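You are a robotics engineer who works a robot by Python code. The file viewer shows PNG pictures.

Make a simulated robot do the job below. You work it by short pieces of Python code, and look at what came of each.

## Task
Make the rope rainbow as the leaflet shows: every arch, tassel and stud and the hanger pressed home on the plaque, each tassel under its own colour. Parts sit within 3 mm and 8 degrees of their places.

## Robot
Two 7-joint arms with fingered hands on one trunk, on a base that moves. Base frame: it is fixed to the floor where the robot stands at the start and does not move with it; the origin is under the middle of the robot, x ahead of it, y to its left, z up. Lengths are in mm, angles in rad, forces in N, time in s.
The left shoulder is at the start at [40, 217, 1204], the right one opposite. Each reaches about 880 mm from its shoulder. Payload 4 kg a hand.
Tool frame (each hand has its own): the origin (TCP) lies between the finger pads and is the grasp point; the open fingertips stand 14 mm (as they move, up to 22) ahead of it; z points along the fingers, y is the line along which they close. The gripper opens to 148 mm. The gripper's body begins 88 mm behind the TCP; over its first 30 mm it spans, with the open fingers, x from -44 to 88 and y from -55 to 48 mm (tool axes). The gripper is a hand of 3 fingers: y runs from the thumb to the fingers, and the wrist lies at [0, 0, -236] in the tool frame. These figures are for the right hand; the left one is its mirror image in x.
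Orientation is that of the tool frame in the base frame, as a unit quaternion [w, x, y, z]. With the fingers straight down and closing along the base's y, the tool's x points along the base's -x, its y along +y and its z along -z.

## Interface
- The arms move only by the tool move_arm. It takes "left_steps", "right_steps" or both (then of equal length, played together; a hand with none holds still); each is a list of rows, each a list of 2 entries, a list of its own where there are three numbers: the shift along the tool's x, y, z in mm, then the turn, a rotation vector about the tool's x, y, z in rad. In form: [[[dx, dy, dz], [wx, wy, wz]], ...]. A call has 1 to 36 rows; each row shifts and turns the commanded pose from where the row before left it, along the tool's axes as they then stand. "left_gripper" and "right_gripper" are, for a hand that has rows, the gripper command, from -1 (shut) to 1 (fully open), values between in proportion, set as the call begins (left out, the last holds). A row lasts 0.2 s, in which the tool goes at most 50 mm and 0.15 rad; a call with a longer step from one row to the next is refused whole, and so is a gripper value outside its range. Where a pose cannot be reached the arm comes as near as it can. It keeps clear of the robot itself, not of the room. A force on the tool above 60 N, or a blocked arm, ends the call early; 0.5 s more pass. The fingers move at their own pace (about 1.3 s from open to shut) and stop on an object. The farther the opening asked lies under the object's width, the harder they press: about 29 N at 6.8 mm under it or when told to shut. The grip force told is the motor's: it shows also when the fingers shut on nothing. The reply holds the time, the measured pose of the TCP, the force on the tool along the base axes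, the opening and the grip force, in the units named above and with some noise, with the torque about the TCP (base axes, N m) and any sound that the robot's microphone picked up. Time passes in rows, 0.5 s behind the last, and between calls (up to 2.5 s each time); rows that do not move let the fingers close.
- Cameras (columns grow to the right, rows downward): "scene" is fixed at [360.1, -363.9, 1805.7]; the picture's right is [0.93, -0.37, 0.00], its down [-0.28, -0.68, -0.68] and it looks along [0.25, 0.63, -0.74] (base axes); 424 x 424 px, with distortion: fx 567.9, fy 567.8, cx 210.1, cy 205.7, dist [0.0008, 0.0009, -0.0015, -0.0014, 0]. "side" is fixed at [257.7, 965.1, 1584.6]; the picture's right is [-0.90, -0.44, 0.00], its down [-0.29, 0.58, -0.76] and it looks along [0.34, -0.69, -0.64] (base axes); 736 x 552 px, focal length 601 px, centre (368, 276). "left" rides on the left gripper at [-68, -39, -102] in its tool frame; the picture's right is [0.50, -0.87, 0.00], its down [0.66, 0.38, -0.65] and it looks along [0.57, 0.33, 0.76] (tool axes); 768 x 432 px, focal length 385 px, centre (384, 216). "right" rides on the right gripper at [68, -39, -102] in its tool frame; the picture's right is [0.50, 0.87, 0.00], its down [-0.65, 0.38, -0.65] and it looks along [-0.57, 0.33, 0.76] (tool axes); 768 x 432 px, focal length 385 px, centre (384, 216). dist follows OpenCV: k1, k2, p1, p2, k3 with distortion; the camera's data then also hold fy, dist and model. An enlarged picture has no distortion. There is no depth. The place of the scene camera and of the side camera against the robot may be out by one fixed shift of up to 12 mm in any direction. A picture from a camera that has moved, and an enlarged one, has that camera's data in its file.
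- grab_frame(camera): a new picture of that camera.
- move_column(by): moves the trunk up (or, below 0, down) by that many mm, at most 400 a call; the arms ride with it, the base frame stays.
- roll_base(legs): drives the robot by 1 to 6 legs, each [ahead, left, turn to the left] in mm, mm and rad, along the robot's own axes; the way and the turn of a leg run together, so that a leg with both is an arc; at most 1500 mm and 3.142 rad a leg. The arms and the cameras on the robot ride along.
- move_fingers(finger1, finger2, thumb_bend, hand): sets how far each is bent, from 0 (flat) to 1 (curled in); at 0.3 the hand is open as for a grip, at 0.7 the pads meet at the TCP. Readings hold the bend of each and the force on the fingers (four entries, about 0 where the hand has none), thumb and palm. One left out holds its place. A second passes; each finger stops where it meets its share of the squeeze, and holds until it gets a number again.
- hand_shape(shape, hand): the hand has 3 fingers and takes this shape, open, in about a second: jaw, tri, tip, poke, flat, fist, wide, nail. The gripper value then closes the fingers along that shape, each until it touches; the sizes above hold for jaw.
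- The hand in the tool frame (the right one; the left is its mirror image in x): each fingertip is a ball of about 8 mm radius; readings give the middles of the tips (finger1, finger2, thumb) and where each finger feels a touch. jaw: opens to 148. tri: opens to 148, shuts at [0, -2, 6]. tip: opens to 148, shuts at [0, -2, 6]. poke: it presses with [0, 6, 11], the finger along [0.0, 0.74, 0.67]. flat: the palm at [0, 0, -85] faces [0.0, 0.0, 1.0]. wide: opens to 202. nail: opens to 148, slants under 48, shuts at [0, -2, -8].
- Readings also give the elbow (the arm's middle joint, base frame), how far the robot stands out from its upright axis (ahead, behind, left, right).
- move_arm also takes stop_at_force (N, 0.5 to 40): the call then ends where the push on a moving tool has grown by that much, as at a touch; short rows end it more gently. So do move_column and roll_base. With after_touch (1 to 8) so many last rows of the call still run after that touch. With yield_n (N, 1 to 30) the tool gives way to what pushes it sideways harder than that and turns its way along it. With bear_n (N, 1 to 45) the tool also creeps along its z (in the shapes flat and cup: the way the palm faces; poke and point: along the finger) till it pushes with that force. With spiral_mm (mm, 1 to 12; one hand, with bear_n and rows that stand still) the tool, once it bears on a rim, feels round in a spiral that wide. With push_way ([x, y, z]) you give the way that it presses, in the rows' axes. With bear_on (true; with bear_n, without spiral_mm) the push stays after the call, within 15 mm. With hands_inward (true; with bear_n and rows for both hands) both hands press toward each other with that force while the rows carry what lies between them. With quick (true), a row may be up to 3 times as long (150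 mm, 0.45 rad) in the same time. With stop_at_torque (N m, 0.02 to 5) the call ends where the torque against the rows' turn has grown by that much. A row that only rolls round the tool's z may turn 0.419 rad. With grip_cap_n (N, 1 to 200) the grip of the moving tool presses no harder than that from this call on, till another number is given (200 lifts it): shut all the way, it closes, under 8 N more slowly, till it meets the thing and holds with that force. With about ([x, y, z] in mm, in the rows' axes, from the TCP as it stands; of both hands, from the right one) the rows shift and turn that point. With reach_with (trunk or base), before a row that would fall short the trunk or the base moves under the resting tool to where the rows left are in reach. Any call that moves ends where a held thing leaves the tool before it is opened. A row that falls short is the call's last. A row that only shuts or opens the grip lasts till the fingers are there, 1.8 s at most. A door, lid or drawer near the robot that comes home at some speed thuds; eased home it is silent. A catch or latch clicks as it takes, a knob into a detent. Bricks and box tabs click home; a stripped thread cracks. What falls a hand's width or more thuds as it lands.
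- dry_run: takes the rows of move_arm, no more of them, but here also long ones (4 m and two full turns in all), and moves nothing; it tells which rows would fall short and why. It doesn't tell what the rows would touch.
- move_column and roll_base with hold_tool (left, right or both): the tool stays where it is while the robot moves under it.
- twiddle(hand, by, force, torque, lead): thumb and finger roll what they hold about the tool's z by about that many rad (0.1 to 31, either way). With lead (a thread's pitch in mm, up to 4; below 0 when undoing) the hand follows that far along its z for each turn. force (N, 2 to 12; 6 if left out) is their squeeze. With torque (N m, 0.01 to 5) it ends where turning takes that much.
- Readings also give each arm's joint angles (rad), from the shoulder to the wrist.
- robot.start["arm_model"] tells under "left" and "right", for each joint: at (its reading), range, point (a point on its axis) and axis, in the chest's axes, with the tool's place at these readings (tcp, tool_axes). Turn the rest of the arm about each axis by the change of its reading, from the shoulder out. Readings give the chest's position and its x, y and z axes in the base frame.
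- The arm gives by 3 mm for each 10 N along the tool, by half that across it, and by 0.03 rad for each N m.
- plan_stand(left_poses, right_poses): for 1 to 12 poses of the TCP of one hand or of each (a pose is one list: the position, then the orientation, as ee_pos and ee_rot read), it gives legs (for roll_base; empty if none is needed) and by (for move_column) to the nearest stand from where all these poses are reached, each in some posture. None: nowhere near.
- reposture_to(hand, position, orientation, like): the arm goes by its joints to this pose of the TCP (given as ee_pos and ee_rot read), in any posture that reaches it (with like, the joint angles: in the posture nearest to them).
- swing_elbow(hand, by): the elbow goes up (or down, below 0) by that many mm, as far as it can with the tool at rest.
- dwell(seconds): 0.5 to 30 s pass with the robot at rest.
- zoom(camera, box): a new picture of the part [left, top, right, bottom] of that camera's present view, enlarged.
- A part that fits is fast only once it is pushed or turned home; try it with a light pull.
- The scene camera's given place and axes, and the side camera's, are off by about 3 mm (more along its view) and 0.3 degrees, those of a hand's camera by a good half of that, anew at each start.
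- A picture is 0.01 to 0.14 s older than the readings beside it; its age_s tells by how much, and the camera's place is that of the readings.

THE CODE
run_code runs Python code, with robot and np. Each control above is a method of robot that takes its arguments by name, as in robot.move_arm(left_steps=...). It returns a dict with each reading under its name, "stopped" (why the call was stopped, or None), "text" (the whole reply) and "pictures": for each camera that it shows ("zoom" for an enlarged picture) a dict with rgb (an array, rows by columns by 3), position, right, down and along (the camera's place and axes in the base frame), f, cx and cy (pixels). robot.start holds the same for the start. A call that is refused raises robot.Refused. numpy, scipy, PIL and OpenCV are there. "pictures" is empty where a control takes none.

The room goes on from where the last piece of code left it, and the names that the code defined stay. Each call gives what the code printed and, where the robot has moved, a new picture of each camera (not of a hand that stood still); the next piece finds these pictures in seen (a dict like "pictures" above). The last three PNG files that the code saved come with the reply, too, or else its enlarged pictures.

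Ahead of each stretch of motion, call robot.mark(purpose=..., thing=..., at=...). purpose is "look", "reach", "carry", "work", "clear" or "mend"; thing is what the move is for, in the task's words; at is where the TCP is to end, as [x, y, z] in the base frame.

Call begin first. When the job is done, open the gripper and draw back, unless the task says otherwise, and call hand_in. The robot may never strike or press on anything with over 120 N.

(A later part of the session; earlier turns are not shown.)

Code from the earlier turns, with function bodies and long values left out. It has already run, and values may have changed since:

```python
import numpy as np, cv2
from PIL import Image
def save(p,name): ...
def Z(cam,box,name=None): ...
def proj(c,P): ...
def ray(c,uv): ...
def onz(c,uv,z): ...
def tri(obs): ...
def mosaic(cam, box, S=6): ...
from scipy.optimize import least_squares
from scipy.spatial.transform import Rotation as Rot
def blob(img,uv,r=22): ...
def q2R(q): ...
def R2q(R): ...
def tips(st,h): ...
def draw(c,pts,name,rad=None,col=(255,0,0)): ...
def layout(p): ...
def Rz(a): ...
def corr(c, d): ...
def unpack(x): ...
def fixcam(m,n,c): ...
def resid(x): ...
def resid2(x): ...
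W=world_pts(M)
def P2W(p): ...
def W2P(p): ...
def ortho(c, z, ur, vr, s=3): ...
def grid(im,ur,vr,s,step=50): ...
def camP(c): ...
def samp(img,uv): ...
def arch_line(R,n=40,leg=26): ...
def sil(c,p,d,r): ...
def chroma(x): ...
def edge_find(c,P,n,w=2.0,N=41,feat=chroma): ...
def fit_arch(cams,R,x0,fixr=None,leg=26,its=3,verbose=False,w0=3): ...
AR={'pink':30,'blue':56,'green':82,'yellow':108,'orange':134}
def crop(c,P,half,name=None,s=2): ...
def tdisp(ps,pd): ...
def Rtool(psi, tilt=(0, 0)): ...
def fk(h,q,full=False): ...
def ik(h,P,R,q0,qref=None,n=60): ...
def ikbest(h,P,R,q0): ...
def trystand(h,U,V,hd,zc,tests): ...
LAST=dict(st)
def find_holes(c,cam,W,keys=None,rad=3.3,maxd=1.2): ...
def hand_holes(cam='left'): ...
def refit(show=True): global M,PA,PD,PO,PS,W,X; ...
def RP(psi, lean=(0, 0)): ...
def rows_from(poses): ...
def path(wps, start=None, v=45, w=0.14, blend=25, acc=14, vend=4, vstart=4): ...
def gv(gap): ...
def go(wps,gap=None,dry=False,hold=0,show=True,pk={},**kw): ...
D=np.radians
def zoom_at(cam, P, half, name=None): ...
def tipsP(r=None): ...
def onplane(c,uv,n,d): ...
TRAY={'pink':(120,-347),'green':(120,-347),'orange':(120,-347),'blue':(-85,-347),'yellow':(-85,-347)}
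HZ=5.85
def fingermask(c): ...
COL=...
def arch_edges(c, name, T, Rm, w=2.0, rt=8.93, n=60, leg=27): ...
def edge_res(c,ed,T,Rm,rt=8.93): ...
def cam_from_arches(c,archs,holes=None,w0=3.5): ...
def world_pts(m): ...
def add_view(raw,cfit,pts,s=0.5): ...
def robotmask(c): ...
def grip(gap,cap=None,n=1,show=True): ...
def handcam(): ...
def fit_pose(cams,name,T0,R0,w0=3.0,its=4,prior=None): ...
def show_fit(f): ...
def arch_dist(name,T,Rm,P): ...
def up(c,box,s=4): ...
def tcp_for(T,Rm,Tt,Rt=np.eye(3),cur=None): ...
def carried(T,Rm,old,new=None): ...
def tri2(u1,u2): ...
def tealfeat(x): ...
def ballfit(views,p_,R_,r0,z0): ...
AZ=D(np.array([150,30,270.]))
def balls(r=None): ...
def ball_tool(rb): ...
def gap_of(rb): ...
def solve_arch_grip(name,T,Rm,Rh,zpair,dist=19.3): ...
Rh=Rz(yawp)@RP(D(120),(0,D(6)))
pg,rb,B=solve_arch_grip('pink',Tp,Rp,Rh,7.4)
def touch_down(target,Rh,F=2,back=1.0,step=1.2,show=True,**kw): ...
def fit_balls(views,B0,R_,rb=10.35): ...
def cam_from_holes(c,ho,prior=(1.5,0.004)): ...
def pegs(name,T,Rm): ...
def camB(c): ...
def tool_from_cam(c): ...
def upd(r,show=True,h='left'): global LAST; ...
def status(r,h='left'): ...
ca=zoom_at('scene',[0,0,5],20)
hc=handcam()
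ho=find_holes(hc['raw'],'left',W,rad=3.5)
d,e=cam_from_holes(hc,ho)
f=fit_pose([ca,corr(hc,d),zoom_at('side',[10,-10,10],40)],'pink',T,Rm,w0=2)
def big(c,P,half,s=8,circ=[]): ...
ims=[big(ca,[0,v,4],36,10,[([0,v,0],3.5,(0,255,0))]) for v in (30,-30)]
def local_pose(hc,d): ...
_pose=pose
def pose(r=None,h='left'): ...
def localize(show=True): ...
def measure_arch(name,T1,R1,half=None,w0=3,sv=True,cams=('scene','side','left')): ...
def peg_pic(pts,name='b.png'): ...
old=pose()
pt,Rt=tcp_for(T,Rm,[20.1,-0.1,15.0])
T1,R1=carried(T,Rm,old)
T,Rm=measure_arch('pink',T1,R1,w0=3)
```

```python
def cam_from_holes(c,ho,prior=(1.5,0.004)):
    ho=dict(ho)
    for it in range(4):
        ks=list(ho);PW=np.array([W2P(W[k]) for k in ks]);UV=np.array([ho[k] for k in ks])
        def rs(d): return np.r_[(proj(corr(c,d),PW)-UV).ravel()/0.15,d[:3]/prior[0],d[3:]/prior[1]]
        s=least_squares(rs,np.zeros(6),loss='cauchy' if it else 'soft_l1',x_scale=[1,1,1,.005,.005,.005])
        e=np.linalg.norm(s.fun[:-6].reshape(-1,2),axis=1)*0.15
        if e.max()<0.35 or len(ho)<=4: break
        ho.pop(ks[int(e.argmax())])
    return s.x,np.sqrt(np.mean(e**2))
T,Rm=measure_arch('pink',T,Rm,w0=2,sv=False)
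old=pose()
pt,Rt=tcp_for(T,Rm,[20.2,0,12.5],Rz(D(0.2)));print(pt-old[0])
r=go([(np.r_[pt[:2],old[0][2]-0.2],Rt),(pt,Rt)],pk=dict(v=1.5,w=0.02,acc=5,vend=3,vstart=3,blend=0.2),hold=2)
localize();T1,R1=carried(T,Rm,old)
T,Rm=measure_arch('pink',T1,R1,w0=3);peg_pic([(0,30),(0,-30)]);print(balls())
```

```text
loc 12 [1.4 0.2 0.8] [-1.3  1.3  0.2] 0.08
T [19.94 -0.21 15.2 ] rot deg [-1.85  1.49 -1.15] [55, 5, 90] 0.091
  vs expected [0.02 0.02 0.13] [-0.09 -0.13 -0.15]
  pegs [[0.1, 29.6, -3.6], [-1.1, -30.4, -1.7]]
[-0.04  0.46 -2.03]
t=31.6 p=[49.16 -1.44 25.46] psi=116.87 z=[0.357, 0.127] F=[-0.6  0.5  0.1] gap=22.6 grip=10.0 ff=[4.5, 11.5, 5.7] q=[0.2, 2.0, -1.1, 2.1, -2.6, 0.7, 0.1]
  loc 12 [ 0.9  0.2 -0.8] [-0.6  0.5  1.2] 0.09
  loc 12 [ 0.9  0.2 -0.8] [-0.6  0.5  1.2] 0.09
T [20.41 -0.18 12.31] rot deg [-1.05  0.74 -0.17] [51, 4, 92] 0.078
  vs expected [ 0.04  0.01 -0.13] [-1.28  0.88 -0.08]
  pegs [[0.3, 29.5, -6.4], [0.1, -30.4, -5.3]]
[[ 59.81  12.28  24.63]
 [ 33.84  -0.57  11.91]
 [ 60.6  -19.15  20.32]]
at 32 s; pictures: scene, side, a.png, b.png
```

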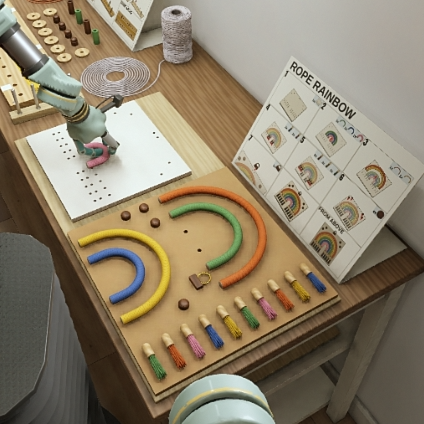

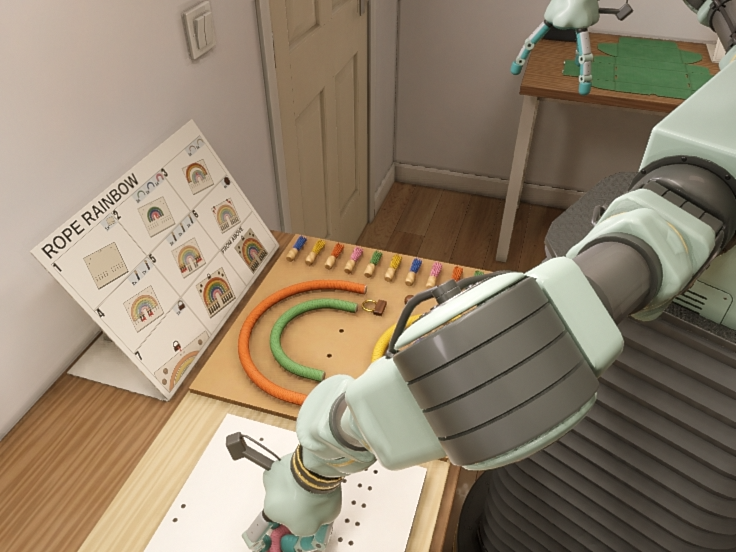

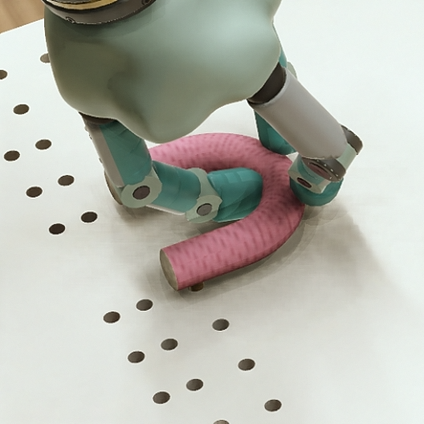

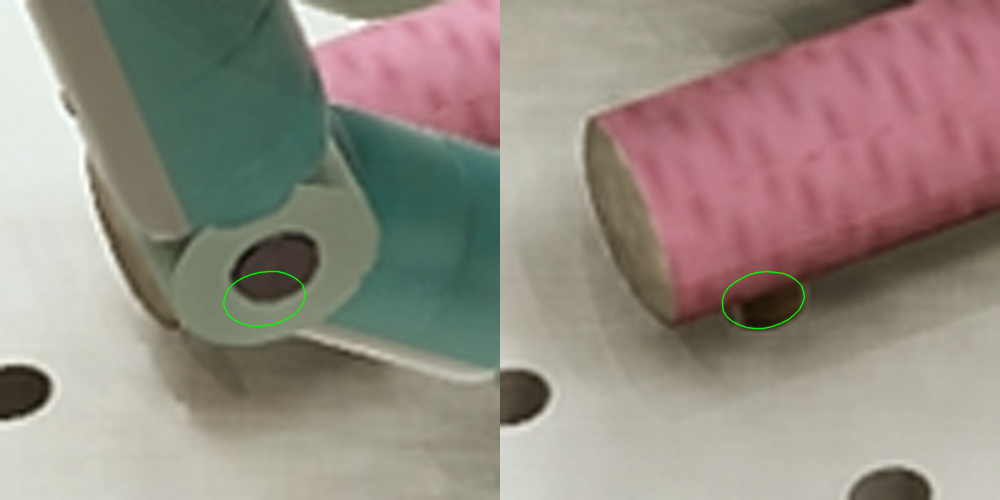

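```python
robot.mark(purpose='clear',thing='pink arch',at=P2W([10,25,50]).tolist())
p,R=pose()
r=go([(p+[0,0,2],R,3),(p+[-1,0,26],R),(np.array([6,26,48.]),RP(D(120)))],gap=29,pk=dict(v=20,acc=6,vend=4,vstart=1,blend=8))
T,Rm=measure_arch('pink',np.array([20,0,11.]),np.eye(3),w0=3);peg_pic([(0,30),(0,-30)])
```

```text
t=33.7 p=[ 6.81 26.14 49.52] psi=120.33 z=[0.006, 0.001] F=[-0.5 -0.1  0.4] gap=29.0 grip=0.0 ff=[0.1, 0.1, 0.0] q=[-0.0, 2.1, -1.0, 1.9, -1.3, 0.6, -1.0]
  loc 10 [-0.3 -1.3 -0.7] [-0.5 -1.1  1.6] 0.08
T [19.79 -0.37  9.07] rot deg [ 0.06 -0.2   0.16] [125, 124] 0.077
  vs expected [-0.21 -0.37 -1.93] [ 0.06 -0.2   0.16]
  pegs [[-0.2, 29.6, -9.4], [-0.1, -30.4, -9.4]]
at 34 s; pictures: scene, left, side, a.png, b.png
```

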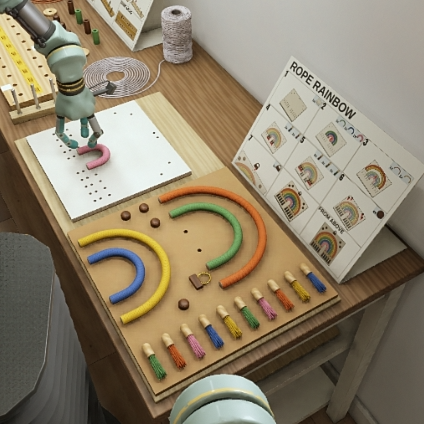

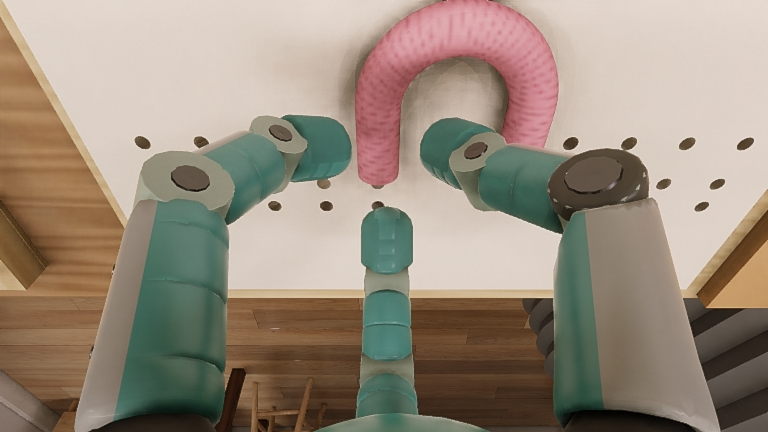

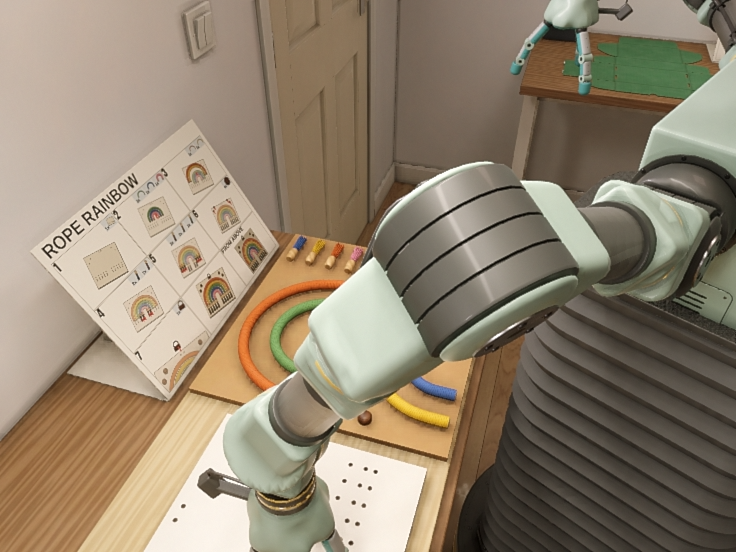

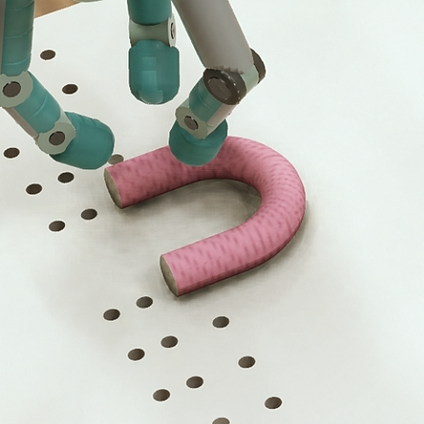

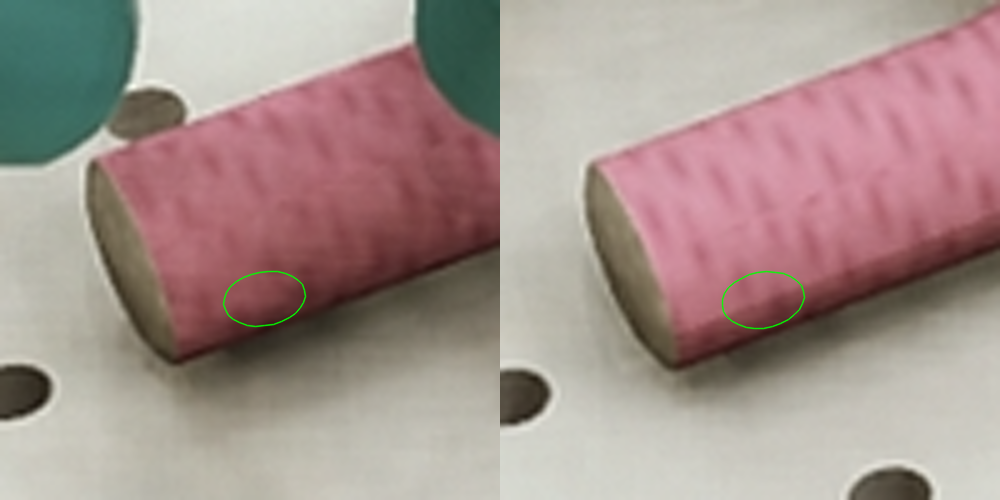

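```python
robot.mark(purpose='work',thing='pink arch',at=P2W([13,30,37]).tolist())
Rv=RP(D(120))
r=go([((13,29.7,41.5),Rv)],gap=0,pk=dict(v=6,acc=4,vend=3),grip_cap_n=14);print(balls())
p,R=pose()
r=touch_down(np.array([13,29.7,24.]),Rv,F=18,back=0,step=1.5);print(balls(),r.get('left_touch'),r['left_fingertips']);print(r['text'][-400:])
T,Rm=measure_arch('pink',T,Rm,w0=2)
```

```text
t=34.7 p=[10.6  29.25 40.18] psi=119.74 z=[0.004, 0.0] F=[ 0.1  0.1 -0.8] gap=6.6 grip=0.1 ff=[0.0, 0.0, 0.0] q=[-0.0, 2.1, -1.0, 1.9, -1.3, 0.6, -1.0]
[[17.97 42.14 30.6 ]
 [-3.54 29.96 31.03]
 [17.58 16.29 31.1 ]]
t=37.3 p=[12.79 28.58 36.42] psi=120.25 z=[-0.001, 0.007] F=[-1.2 -0.1  3.7] gap=0.0 grip=14.4 ff=[0.0, 0.0, 0.0] q=[-0.1, 2.1, -1.0, 1.9, -1.3, 0.6, -1.0]
   >> heard: snap
   >> stopped in row 10 (left hand): the force on the tool changed by as much as was asked; the commanded pose now lies on the row's line, as far along as the tool got
[[17.35 36.   27.47]
 [ 3.36 29.01 26.53]
 [18.11 20.3  27.16]] None [[-4.8, 2.4, 5.5], [5.1, 3.4, 6.4], [-0.4, -6.6, 5.7]]
-379.0, 127.0]
robot x, y, heading: [117.8, 189.3, -0.278]
stands out: [502.0, 276.0, 665.0, 582.0]
chest position: [118.8, 188.6, 1207.6]
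chest axes: [[0.962, -0.273, -0.0027], [0.273, 0.962, -0.0003], [0.0026, -0.0004, 1.0]]
heard: snap
stopped in row 10 (left hand): the force on the tool changed by as much as was asked; the commanded pose now lies on the row's line, as far along as the tool got
  loc 14 [-0.9 -0.4 -0.4] [-2.1  1.4 -0.5] 0.09
T [19.84  0.02  9.29] rot deg [ 0.01 -0.01  0.08] [127, 1, 124] 0.074
  vs expected [0.05 0.39 0.22] [-0.05  0.19 -0.09]
  pegs [[-0.2, 30.0, -9.1], [-0.1, -30.0, -9.1]]
at 37 s; pictures: scene, left, side, a.png
```

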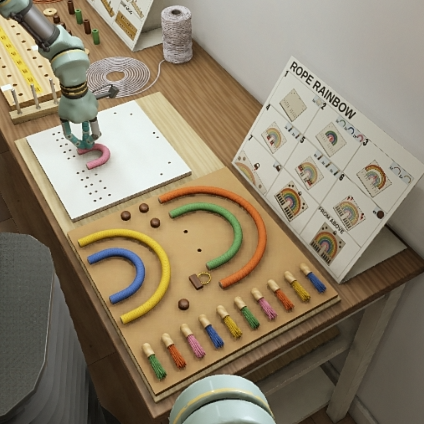

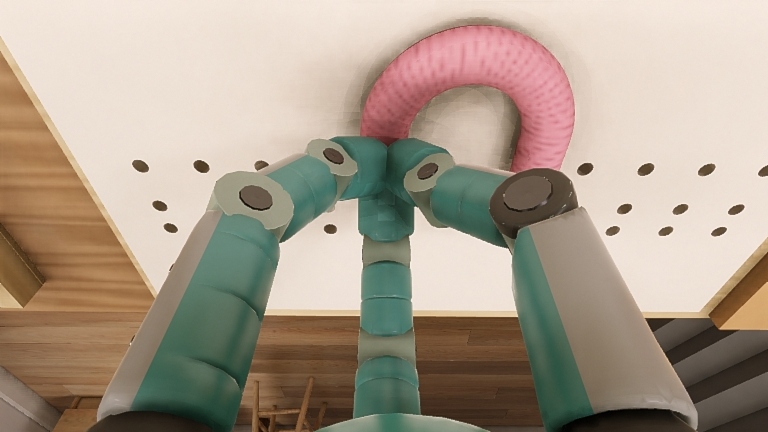

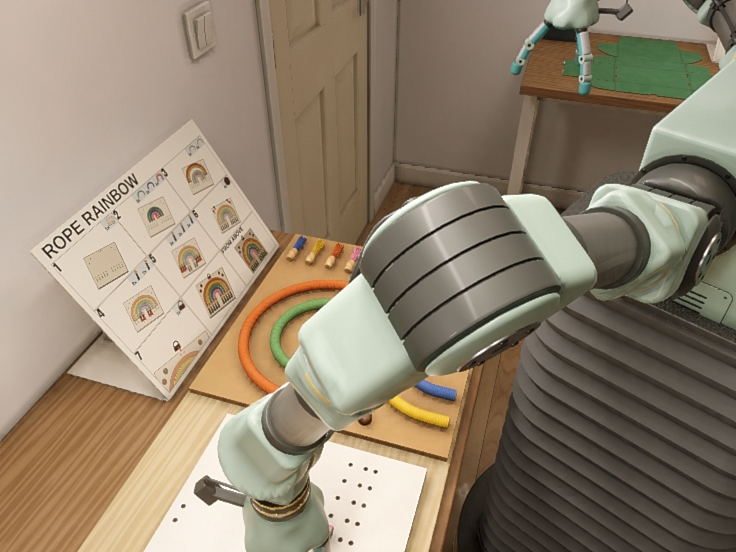

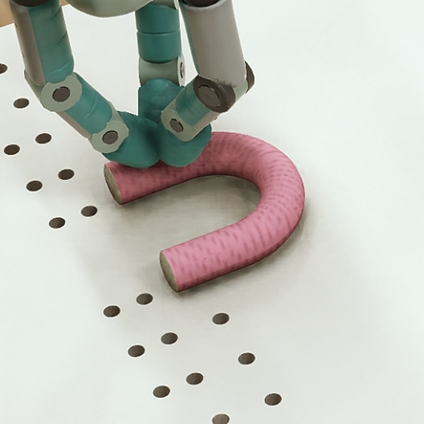

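```python
robot.mark(purpose='work',thing='pink arch',at=P2W([12,-30,37]).tolist())
p,R=pose()
r=go([(p+[0,-3,10],Rv),((12,-27,46.5),Rv),((12,-30,41),Rv)],pk=dict(v=25,acc=9,vend=3,blend=6))
p,R=pose()
r=touch_down(np.array([12,-30,24.]),Rv,F=18,back=0,step=2);print(balls())
```

```text
t=39.0 p=[ 10.43 -28.53  40.97] psi=119.91 z=[-0.0, -0.007] F=[-0.2 -0.3 -0.2] gap=0.0 grip=14.1 ff=[0.0, 0.0, 0.0] q=[-0.2, 2.1, -0.8, 2.0, -1.4, 0.5, -0.6]
t=41.0 p=[  9.41 -29.15  37.05] psi=119.87 z=[0.003, 0.001] F=[-0.1  0.7  4.6] gap=0.0 grip=14.0 ff=[0.0, 0.0, 0.0] q=[-0.2, 2.1, -0.8, 2.0, -1.5, 0.5, -0.6]
   >> stopped in row 8 (left hand): the force on the tool changed by as much as was asked; the commanded pose now lies on the row's line, as far along as the tool got
[[ 14.95 -20.15  27.37]
 [  0.71 -29.14  27.92]
 [ 14.71 -37.53  27.86]]
at 41 s; pictures: scene, left, side
```

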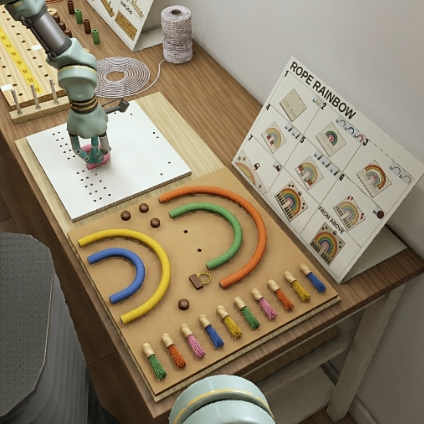

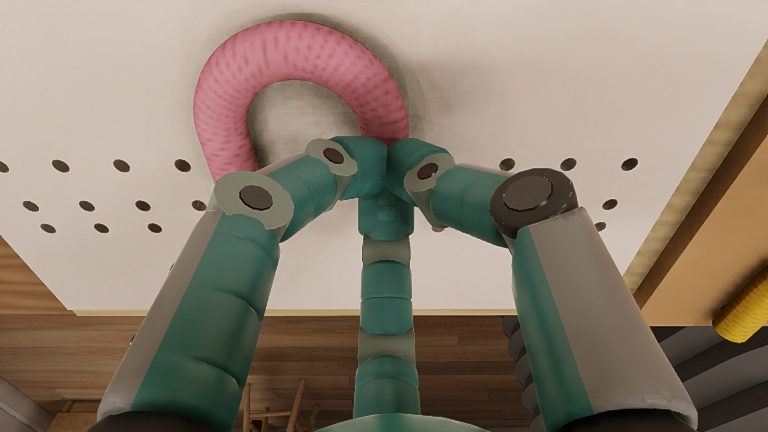

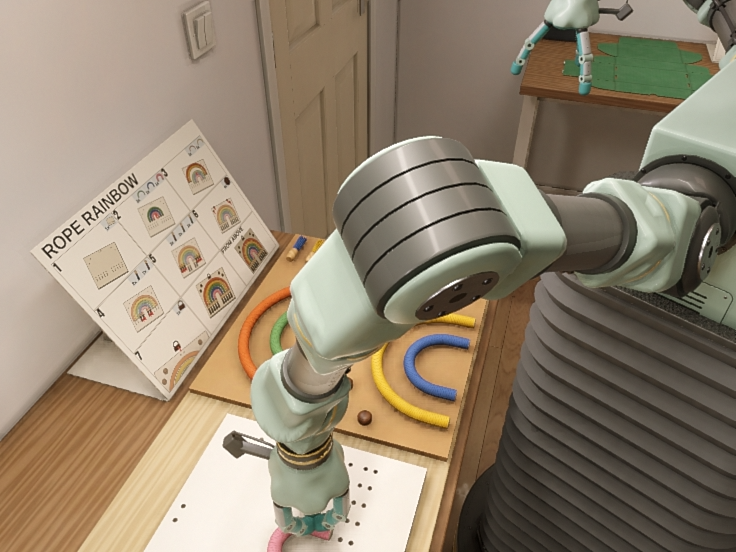

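```python
def ball_tool(rb):
    rb=np.ones(3)*rb
    return np.stack([rb*np.cos(AZ),rb*np.sin(AZ),9.8+0*AZ],1)
def gap_of(rb): return 2*rb-22.6
ON_TRAY={k:np.array([*v,HZ]) for k,v in TRAY.items() if k!='pink'}
def localize_tray(skip=None,show=True):
    hc=handcam();ar={k:v for k,v in ON_TRAY.items() if k!=skip}
    ho=find_holes(hc['raw'],'left',W,rad=3.35)
    d=np.zeros(6)
    for it in range(3):
        cc=corr(hc,d);ed={k:arch_edges(cc,k,T_,np.eye(3),2.5 if it==0 else 1.5) for k,T_ in ar.items()};ed={k:v for k,v in ed.items() if len(v)}
        def rs(d):
            cc=corr(hc,d);r=[edge_res(cc,v,ar[k],np.eye(3))/0.2 for k,v in ed.items()]+[d[:3]/0.8,d[3:]/0.002]
            if ho: r.append(np.array([proj(cc,W2P(W[k]))-uv for k,uv in ho.items()]).ravel()/0.3)
            return np.concatenate(r)
        s=least_squares(rs,d,loss='cauchy',f_scale=1.5,x_scale=[1,1,1,.005,.005,.005]);d=s.x
    local_pose(hc,d)
    if show: print('  loc',{k:len(v) for k,v in ed.items()},len(ho),d[:3].round(1),(d[3:]*1000).round(1),'p',pose()[0])
    return corr(hc,d)
def arch_pre(name,tilt=8,margin=4.5,up=7,lift=55,dry=False):
    global pg,Rh,rb,T,Rm
    T,Rm=ON_TRAY[name].copy(),np.eye(3)
    Rh=RP(D(120),(0,D(tilt)))
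    pg,rb,B=solve_arch_grip(name,T,Rm,Rh,5.5,dist=17.3);print(pg,rb,gap_of(rb),arch_dist(name,T,Rm,B)[:,3])
    p,R=pose()
    robot.mark(purpose='reach',thing=name+' arch',at=P2W(pg).tolist())
    wps=[(np.r_[p[:2],max(p[2]+18,lift)],R),(pg+[0,0,44],Rh),(pg+[0,0,up],Rh,14)]
    r=go(wps,dry=True,pk=dict(v=45,acc=11,vend=3,blend=16))
    if 'every row is in reach' not in r['text'] or dry: return
    r=go(wps,gap=gap_of(rb+margin),pk=dict(v=45,acc=11,vend=3,blend=16))
    localize_tray();print('err',pose()[0]-pg-[0,0,up]);print(arch_dist(name,T,Rm,balls()))
arch_pre('blue',up=9)
```

```text
[ -23.29 -347.     16.69] 21.36029312192031 20.12058624384062 [-1.16 13.74 -1.16]
14 every row is in reach
left fingertips at the last pose, as now bent (base frame): [[503.0, 347.0, 861.0], [494.0, 340.0, 863.0], [504.0, 336.0, 862.0]]
t=45.0 p=[ -20.4  -346.55   25.22] psi=119.58 z=[-0.141, 0.002] F=[ 0.4 -0.4  0.9] gap=30.8 grip=0.1 ff=[0.0, 0.1, 0.0] q=[-1.1, 2.5, 0.4, 2.3, -1.8, 0.8, 0.5]
  loc {'blue': 118, 'yellow': 58} 0 [ 0.4 -1.5 -1. ] [-2.2  1.2  0.7] p [ -18.84 -347.14   24.9 ]
err [ 4.45 -0.14 -0.79]
[[ 25.78   8.07  27.02  17.39]
 [-17.05  13.78  21.92  38.95]
 [ 25.35   8.71  26.8   18.97]]
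at 45 s; pictures: scene, left, side
```

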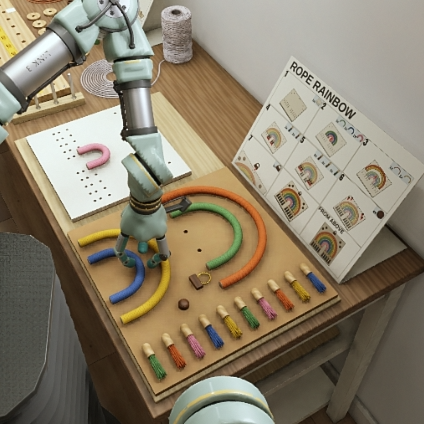

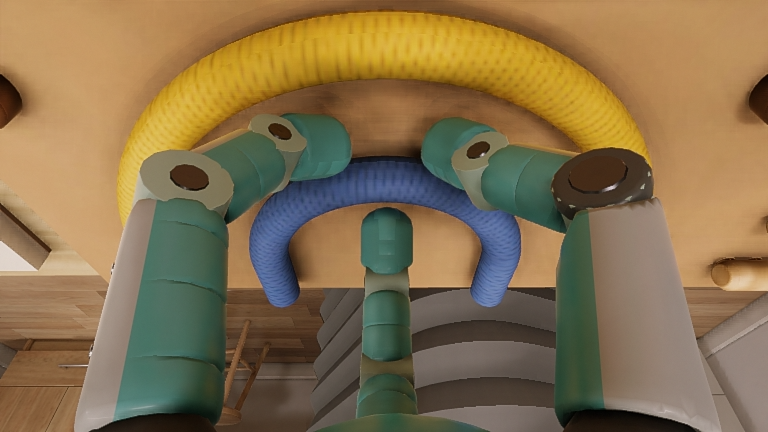

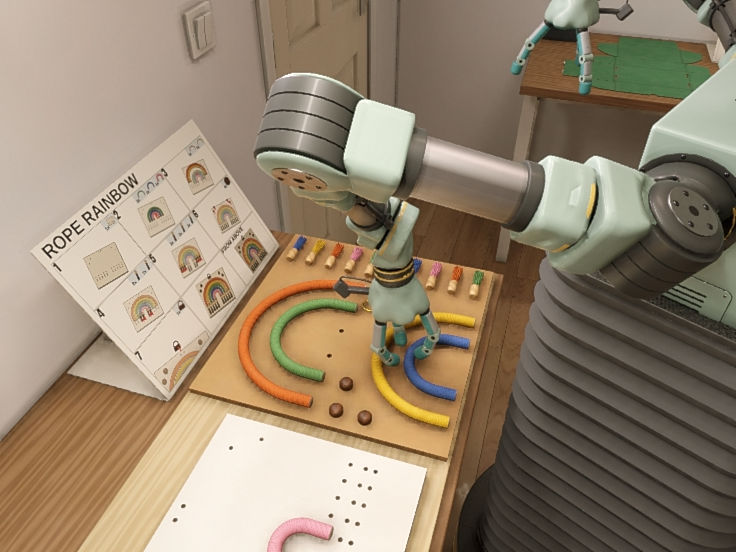

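```python
def line(p0,R0,p1,R1,n):
    rv=Rot.from_matrix(R1@R0.T).as_rotvec()
    return [(p0+(p1-p0)*i/n,Rot.from_rotvec(rv*i/n).as_matrix()@R0) for i in range(1,n+1)]
def descend(target,Rh,F=2.5,first=3.0,step=2.0,over=4,show=True,**kw):
    # lateral correction in the first part of the way down, then straight down to a touch
    p,R=pose();target=np.array(target,float)
    mid=np.r_[target[:2],p[2]-first]
    n1=max(1,int(np.ceil(np.linalg.norm(mid-p)/3.0)))
    end=target-[0,0,over];n2=max(1,int(np.ceil((mid[2]-end[2])/step)))
    ps=[(p,R)]+line(p,R,mid,Rh,n1)+line(mid,Rh,end,Rh,n2)
    return upd(robot.move_arm(left_steps=rows_from(ps),stop_at_force=F,**kw),show)
r=descend(pg+[0.3,0,0],Rh,F=3,first=2);localize_tray();print(balls(),arch_dist('blue',T,Rm,balls()),r.get('left_touch'))
```

```text
t=47.1 p=[ -25.64 -347.75   18.82] psi=119.57 z=[-0.139, 0.001] F=[0.9 0.7 3.2] gap=28.2 grip=0.2 ff=[1.4, 0.0, 1.4] q=[-1.1, 2.5, 0.4, 2.3, -1.9, 0.8, 0.5]
   >> stopped in row 8 (left hand): the force on the tool changed by as much as was asked; the commanded pose now lies on the row's line, as far along as the tool got
  loc {'blue': 113, 'yellow': 56} 0 [-0.1 -1.7  0.2] [-0.6 -0.3 -0.3] p [ -24.67 -347.58   17.45]
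[[ -12.08 -325.2     6.53]
 [ -51.87 -347.64   12.08]
 [ -14.07 -369.86    6.83]] [[ 20.11   0.68  20.12   1.93]
 [-22.86   6.23  23.69  15.25]
 [ 18.52   0.98  18.55   3.04]] [[-21.5, 5.9, 15.5], None, [-4.3, -23.5, 15.0]]
at 47 s; pictures: scene, left, side
```

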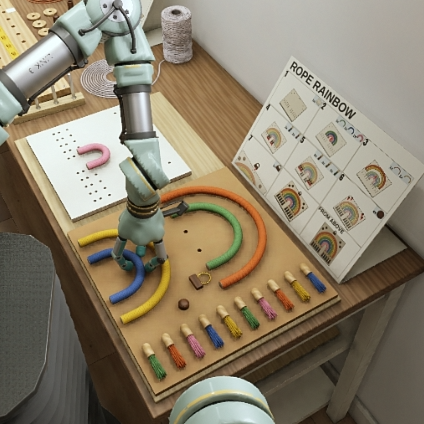

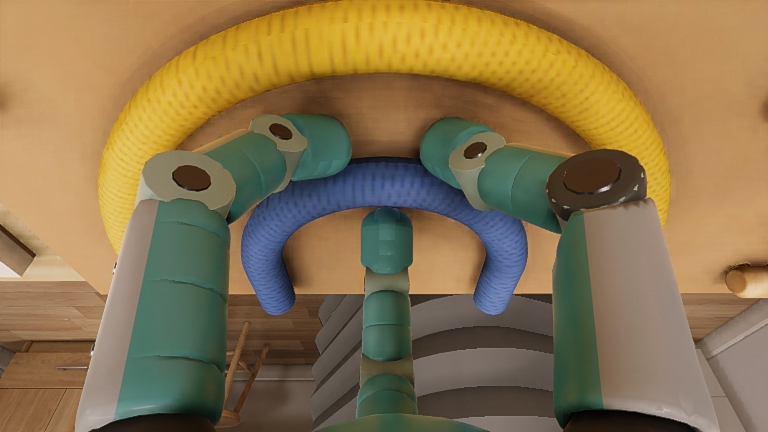

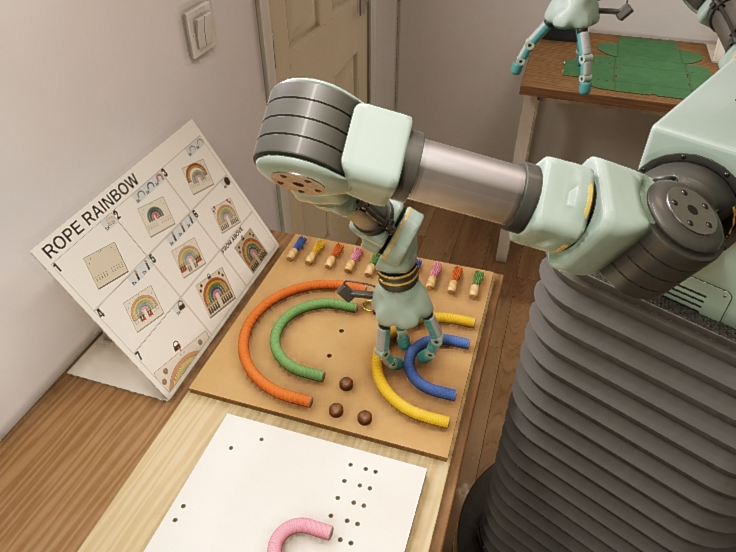

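```python
r=grip(18.0,14);print(r['left_fingertips'],r['left_bend'],r.get('left_touch'))
def measure_tray(name,T1,R1,w0=3):
    hc=localize_tray(skip=name)
    cs_=[zoom_at(n,T1+R1@[AR[name]/2-15,0,-5],AR[name]+22,fn) for n,fn in(('scene','a.png'),('side',None))]+[hc]
    f=fit_pose(cs_,name,T1,R1,w0=w0);show_fit(f);print('  grip',arch_dist(name,f[0],f[1],balls()).round(1).tolist())
    return f[0],f[1]
T,Rm=measure_tray('blue',T,Rm)
```

```text
t=47.9 p=[ -25.65 -347.3    16.82] psi=119.64 z=[-0.141, 0.002] F=[ 0.6 -0.   1.5] gap=21.0 grip=12.0 ff=[5.8, 10.3, 6.7] q=[-1.1, 2.5, 0.4, 2.3, -1.9, 0.8, 0.5]
[[-13.0, 5.5, 4.0], [15.8, 8.9, 4.5], [0.1, -16.5, 5.2]] [0.68, 0.65, 0.65] [[-6.5, 7.0, 5.4], [11.6, 7.4, 7.2], [4.5, -12.0, 4.8]]
  loc {'yellow': 68} 0 [-0.2 -0.8 -0.1] [-0.5  0.2  0.5] p [ -25.09 -347.12   16.26]
T [ -86.7  -347.02    5.87] rot deg [-0.04  0.29  0.11] [101, 100, 88] 0.152
  grip [[16.0, 1.9, 16.1, 6.9], [-16.8, 5.7, 17.7, 18.8], [16.2, 0.7, 16.2, 2.5]]
at 48 s; pictures: scene, left, side, a.png
```

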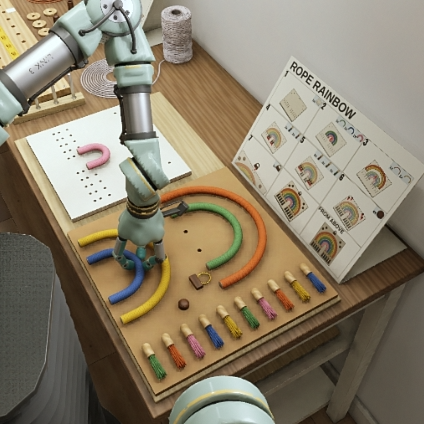

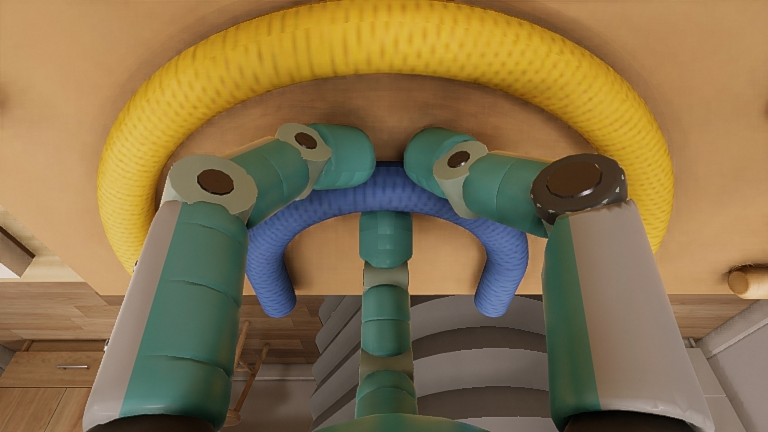

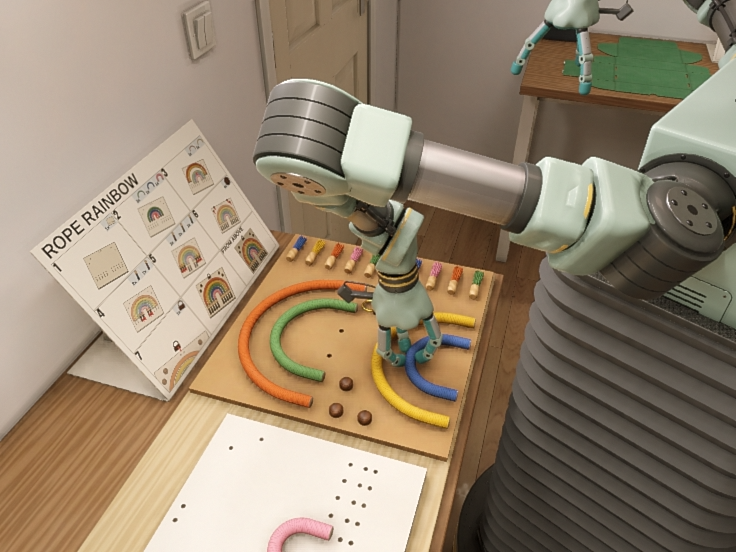

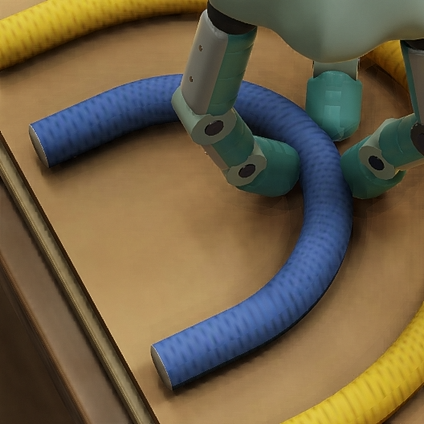

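```python
def arch_target(ztip,pitch,du=0,dv=0):
    Rt=Rot.from_rotvec([0,-D(pitch),0]).as_matrix()
    return np.array([du,dv,ztip])-Rt@[-20,0,-18.4],Rt
def arch_carry(name,pitch,ztip=7,lift=46,v=38):
    global T,Rm
    old=pose();Tt,Rt_=arch_target(ztip,pitch);pt,Rt=tcp_for(T,Rm,Tt,Rt_)
    robot.mark(purpose='carry',thing=name+' arch',at=P2W(pt-[0,0,ztip+4.5]).tolist())
    off=ON_TRAY[name]-T;off[2]=0
    wps=[(old[0]+off*0.6+[0,0,13],old[1],6),(old[0]+off*0.6+[0,0,lift],old[1],20),(pt+[0,0,max(26,old[0][2]+lift-pt[2])],Rt),(pt,Rt,12)]
    pk=dict(v=v,acc=8,vend=3,vstart=3,blend=14)
    r=go(wps,dry=True,pk=pk)
    if 'every row is in reach' not in r['text']: return
    r=go(wps,pk=pk);ON_TRAY.pop(name)
    localize();T1,R1=carried(T,Rm,old)
    T,Rm=measure_arch(name,T1,R1,w0=5);print('  grip',arch_dist(name,T,Rm,balls()).round(1).tolist())
    peg_pic([(0,AR[name]),(0,-AR[name])])
arch_carry('blue',5.3)
```

```text
19 every row is in reach
left fingertips at the last pose, as now bent (base frame): [[552.0, 711.0, 881.0], [528.0, 697.0, 881.0], [556.0, 687.0, 880.0]]
t=52.5 p=[76.53  0.88 42.05] psi=120.01 z=[-0.047, 0.0] F=[-0.   0.6  0.1] gap=21.5 grip=13.5 ff=[8.1, 14.2, 7.9] q=[-0.2, 1.9, -0.6, 1.7, -1.4, 1.0, -1.0]
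T [16.72 -3.07 21.75] rot deg [  0.31 -10.34   4.5 ] [103, 53, 88] 0.182
  vs expected [ 0.54 -3.87 -4.15] [ 0.24 -5.23  4.25]
  pegs [[-4.0, 51.4, -0.0], [4.8, -60.2, 0.2]]
  grip [[15.1, -0.0, 15.1, -0.0], [-17.5, 6.2, 18.6, 19.4], [13.7, 0.8, 13.7, 3.5]]
at 52 s; pictures: scene, left, side, a.png, b.png
```

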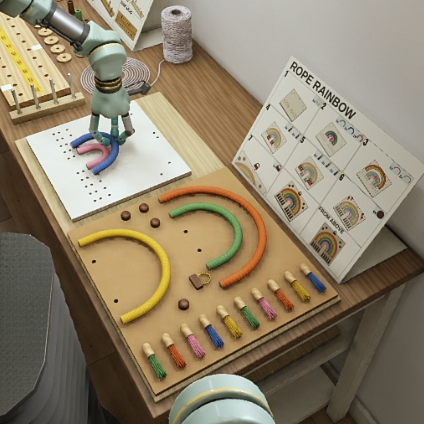

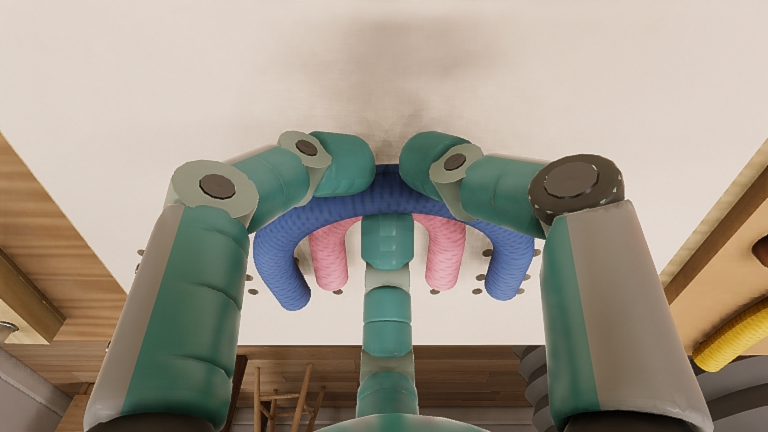

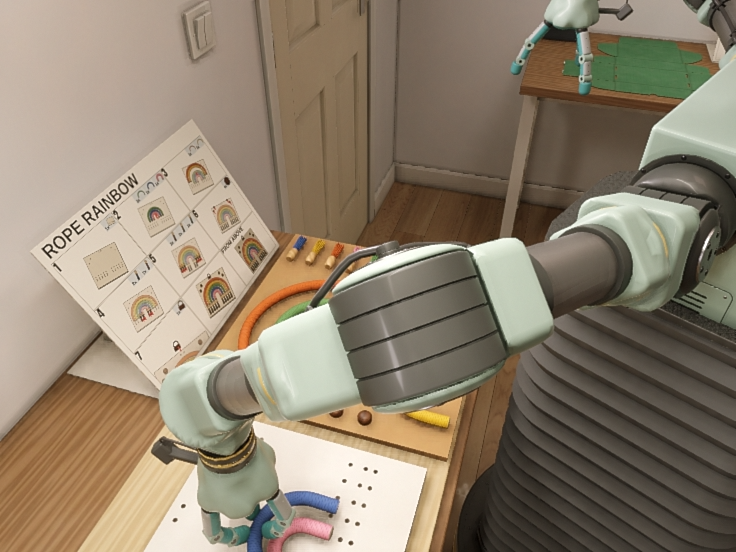

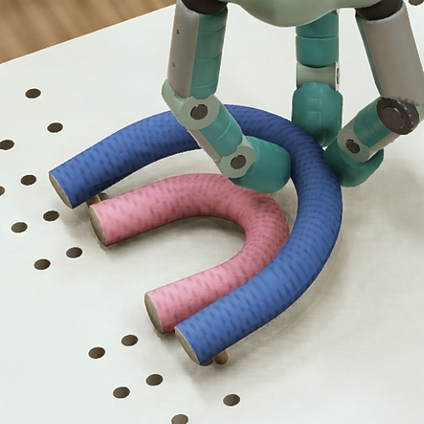

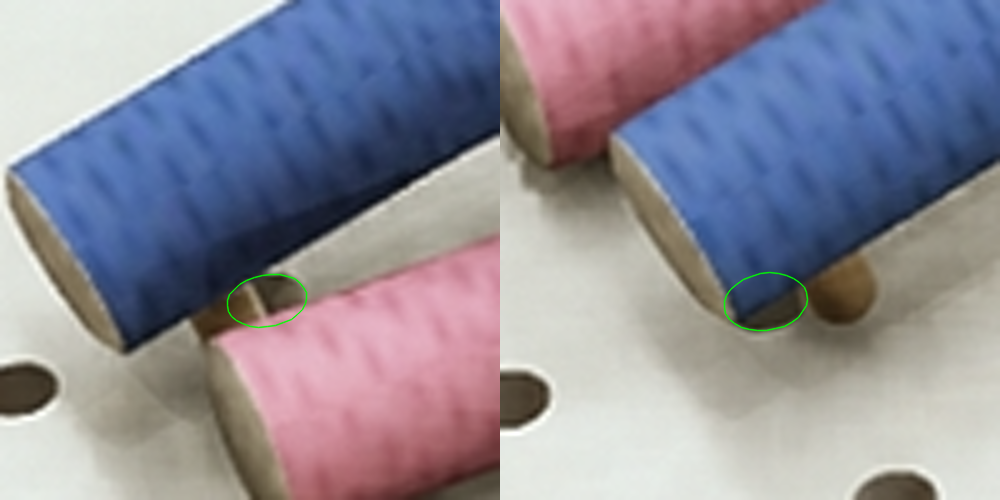

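```python
def localize(show=True):
    hc=handcam();ho=find_holes(hc['raw'],'left',W,rad=3.35)
    d=np.zeros(6)
    if len(ho)>=4: d,e=cam_from_holes(hc,ho,(0.8,0.002))
    good={k:v for k,v in ho.items() if np.linalg.norm(proj(corr(hc,d),W2P(W[k]))-v)<(0.5 if len(ho)>=4 else 4)}
    ar=PLACED;ed={}
    for it in range(3):
        cc=corr(hc,d);ed={k:arch_edges(cc,k,T_,np.eye(3),2.5 if it==0 else 1.5) for k,T_ in ar.items()};ed={k:v for k,v in ed.items() if len(v)}
        def rs(d):
            cc=corr(hc,d);r=[edge_res(cc,v,ar[k],np.eye(3))/0.3 for k,v in ed.items()]+[d[:3]/0.8,d[3:]/0.002]
            if good: r.append(np.array([proj(cc,W2P(W[k]))-uv for k,uv in good.items()]).ravel()/0.15)
            return np.concatenate(r)
        s=least_squares(rs,d,loss='cauchy',f_scale=1.5,x_scale=[1,1,1,.005,.005,.005]);d=s.x
    local_pose(hc,d)
    if show: print('  loc',len(good),sum(len(v) for v in ed.values()),d[:3].round(1),(d[3:]*1000).round(1),'p',pose()[0])
    return corr(hc,d)
PLACED={'pink':np.array([19.9,0,9.25])}
_ae=arch_edges
def arch_edges(c,name,T,Rm,w=2.0,rt=8.93,n=60,leg=27):
    p0,d0=arch_line(AR[name],n,leg);p=p0@Rm.T+T;d=d0@Rm.T;H,Wd=c['rgb'].shape[:2]
    A,B,nn=sil(c,p,d,rt);out=[]
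    for P,sg in((A,1),(B,-1)):
        uv=proj(c,P);ok=(uv[:,0]>8)&(uv[:,0]<Wd-8)&(uv[:,1]>8)&(uv[:,1]<H-8)&((P-c['position'])@c['along']>20)
        E,g=edge_find(c,P,nn,w)
        ci=samp(c['rgb'],proj(c,E-sg*nn*1.3));co=samp(c['rgb'],proj(c,E+sg*nn*1.3));c2=samp(c['rgb'],proj(c,E-sg*nn*4))
        bgok=(co[:,0]>=co[:,1]*0.95)&(co[:,0]>=co[:,2]*0.95)&(co.max(1)>45)
        other=np.zeros(len(P),bool)
        for k in COL:
            if k!=name: other|=COL[k](*co.T)
        ok&=COL[name](*ci.T)&COL[name](*c2.T)&bgok&~COL[name](*co.T)&~other
        vd=P-c['position'];vd/=np.linalg.norm(vd,axis=1,keepdims=True);ok&=np.abs((vd*d).sum(1))<0.9
        # the flat foot of the arch shows on the lower outline in slanting views
        ok&=((sg*nn)@Rm[:,2])>-0.72
        for i in np.nonzero(ok)[0]: out.append((p0[i],d0[i],sg,proj(c,E[i])))
    return out
def measure_arch(name,T1,R1,half=None,w0=3,sv=True,cams=('scene','side','left')):
    half=half or AR[name]+22
    cs_=[]
    for n,fn in(('scene','a.png'),('side',None)):
        if n in cams: cs_.append(zoom_at(n,T1+R1@[AR[name]/2-15,0,-5],half,fn if sv else None))
    if AR[name]>60:
        for sg in(1,-1): cs_.append(zoom_at('scene',T1+R1@[0,sg*AR[name],0],35))
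    if 'left' in cams: cs_.append(localize())
    f=fit_pose(cs_,name,T1,R1,w0=w0)
    f=fit_pose(cs_,name,f[0],f[1],w0=2.5,its=3);show_fit(f);print('  vs expected',f[0]-T1,np.degrees(Rot.from_matrix(f[1]@R1.T).as_rotvec()))
    print('  pegs',pegs(name,f[0],f[1]).round(1).tolist(),'grip',arch_dist(name,f[0],f[1],balls())[:,2:].round(1).tolist())
    return f[0],f[1]
T,Rm=measure_arch('blue',T,Rm)
def arch_move(name,ztip,pitch,du=0,dv=0,lateral_first=True,v=2.0,**kw):
    global T,Rm
    old=pose();Tt,Rt_=arch_target(ztip,pitch,du,dv);pt,Rt=tcp_for(T,Rm,Tt,Rt_);wps=[(pt,Rt)]
    if lateral_first:
        z0=pegs(name,T,Rm)[:,2].mean()
        if z0-ztip>1: wps=[(pt+[0,0,(z0-ztip)*0.8],Rt)]+wps
    print('move',pt-old[0],np.degrees(Rot.from_matrix(Rt@old[1].T).as_rotvec()))
    r=go(wps,pk=dict(v=v,w=0.02,acc=5,vend=2,vstart=2,blend=0.5),**kw)
    localize(False);T1,R1=carried(T,Rm,old)
    T,Rm=measure_arch(name,T1,R1,w0=4);peg_pic([(0,AR[name]),(0,-AR[name])])
arch_move('blue',0,8.5,v=2.5)
```

```text
loc 2 63 [-0.2 -0.2 -1. ] [0.6 0.7 0.2] p [77.47  0.97 42.61]
T [16.99 -2.99 21.58] rot deg [  0.17 -10.13   5.08] [68, 52, 67] 0.155
  vs expected [ 0.27  0.09 -0.17] [-0.19  0.2   0.56]
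  pegs [[-4.3, 51.2, -0.3], [5.6, -60.3, 0.2]] grip [[15.9, 3.2], [18.2, 22.4], [14.5, 6.7]]
move [ 0.76 -2.47 -2.16] [ 0.2   1.63 -5.07]
t=54.9 p=[76.   -2.55 41.29] psi=115.13 z=[-0.071, 0.006] F=[ 0.1  0.8 -0.5] gap=21.0 grip=13.6 ff=[7.6, 13.9, 7.9] q=[-0.2, 1.9, -0.6, 1.7, -1.5, 1.0, -1.1]
  loc 2 61 [ 0.5 -0.5 -0.8] [0.3 0.6 0.4] p [76.9  -3.17 41.54]
T [15.82 -1.59 21.97] rot deg [-1.21 -8.6  -0.51] [56, 56, 71] 0.168
  vs expected [-0.02  0.36  0.02] [-0.98  0.13 -0.82]
  pegs [[-0.6, 54.1, -0.4], [-1.8, -57.8, 1.9]] grip [[15.8, 4.7], [16.9, 24.9], [14.6, 6.1]]
at 55 s; pictures: scene, left, side, a.png, b.png
```

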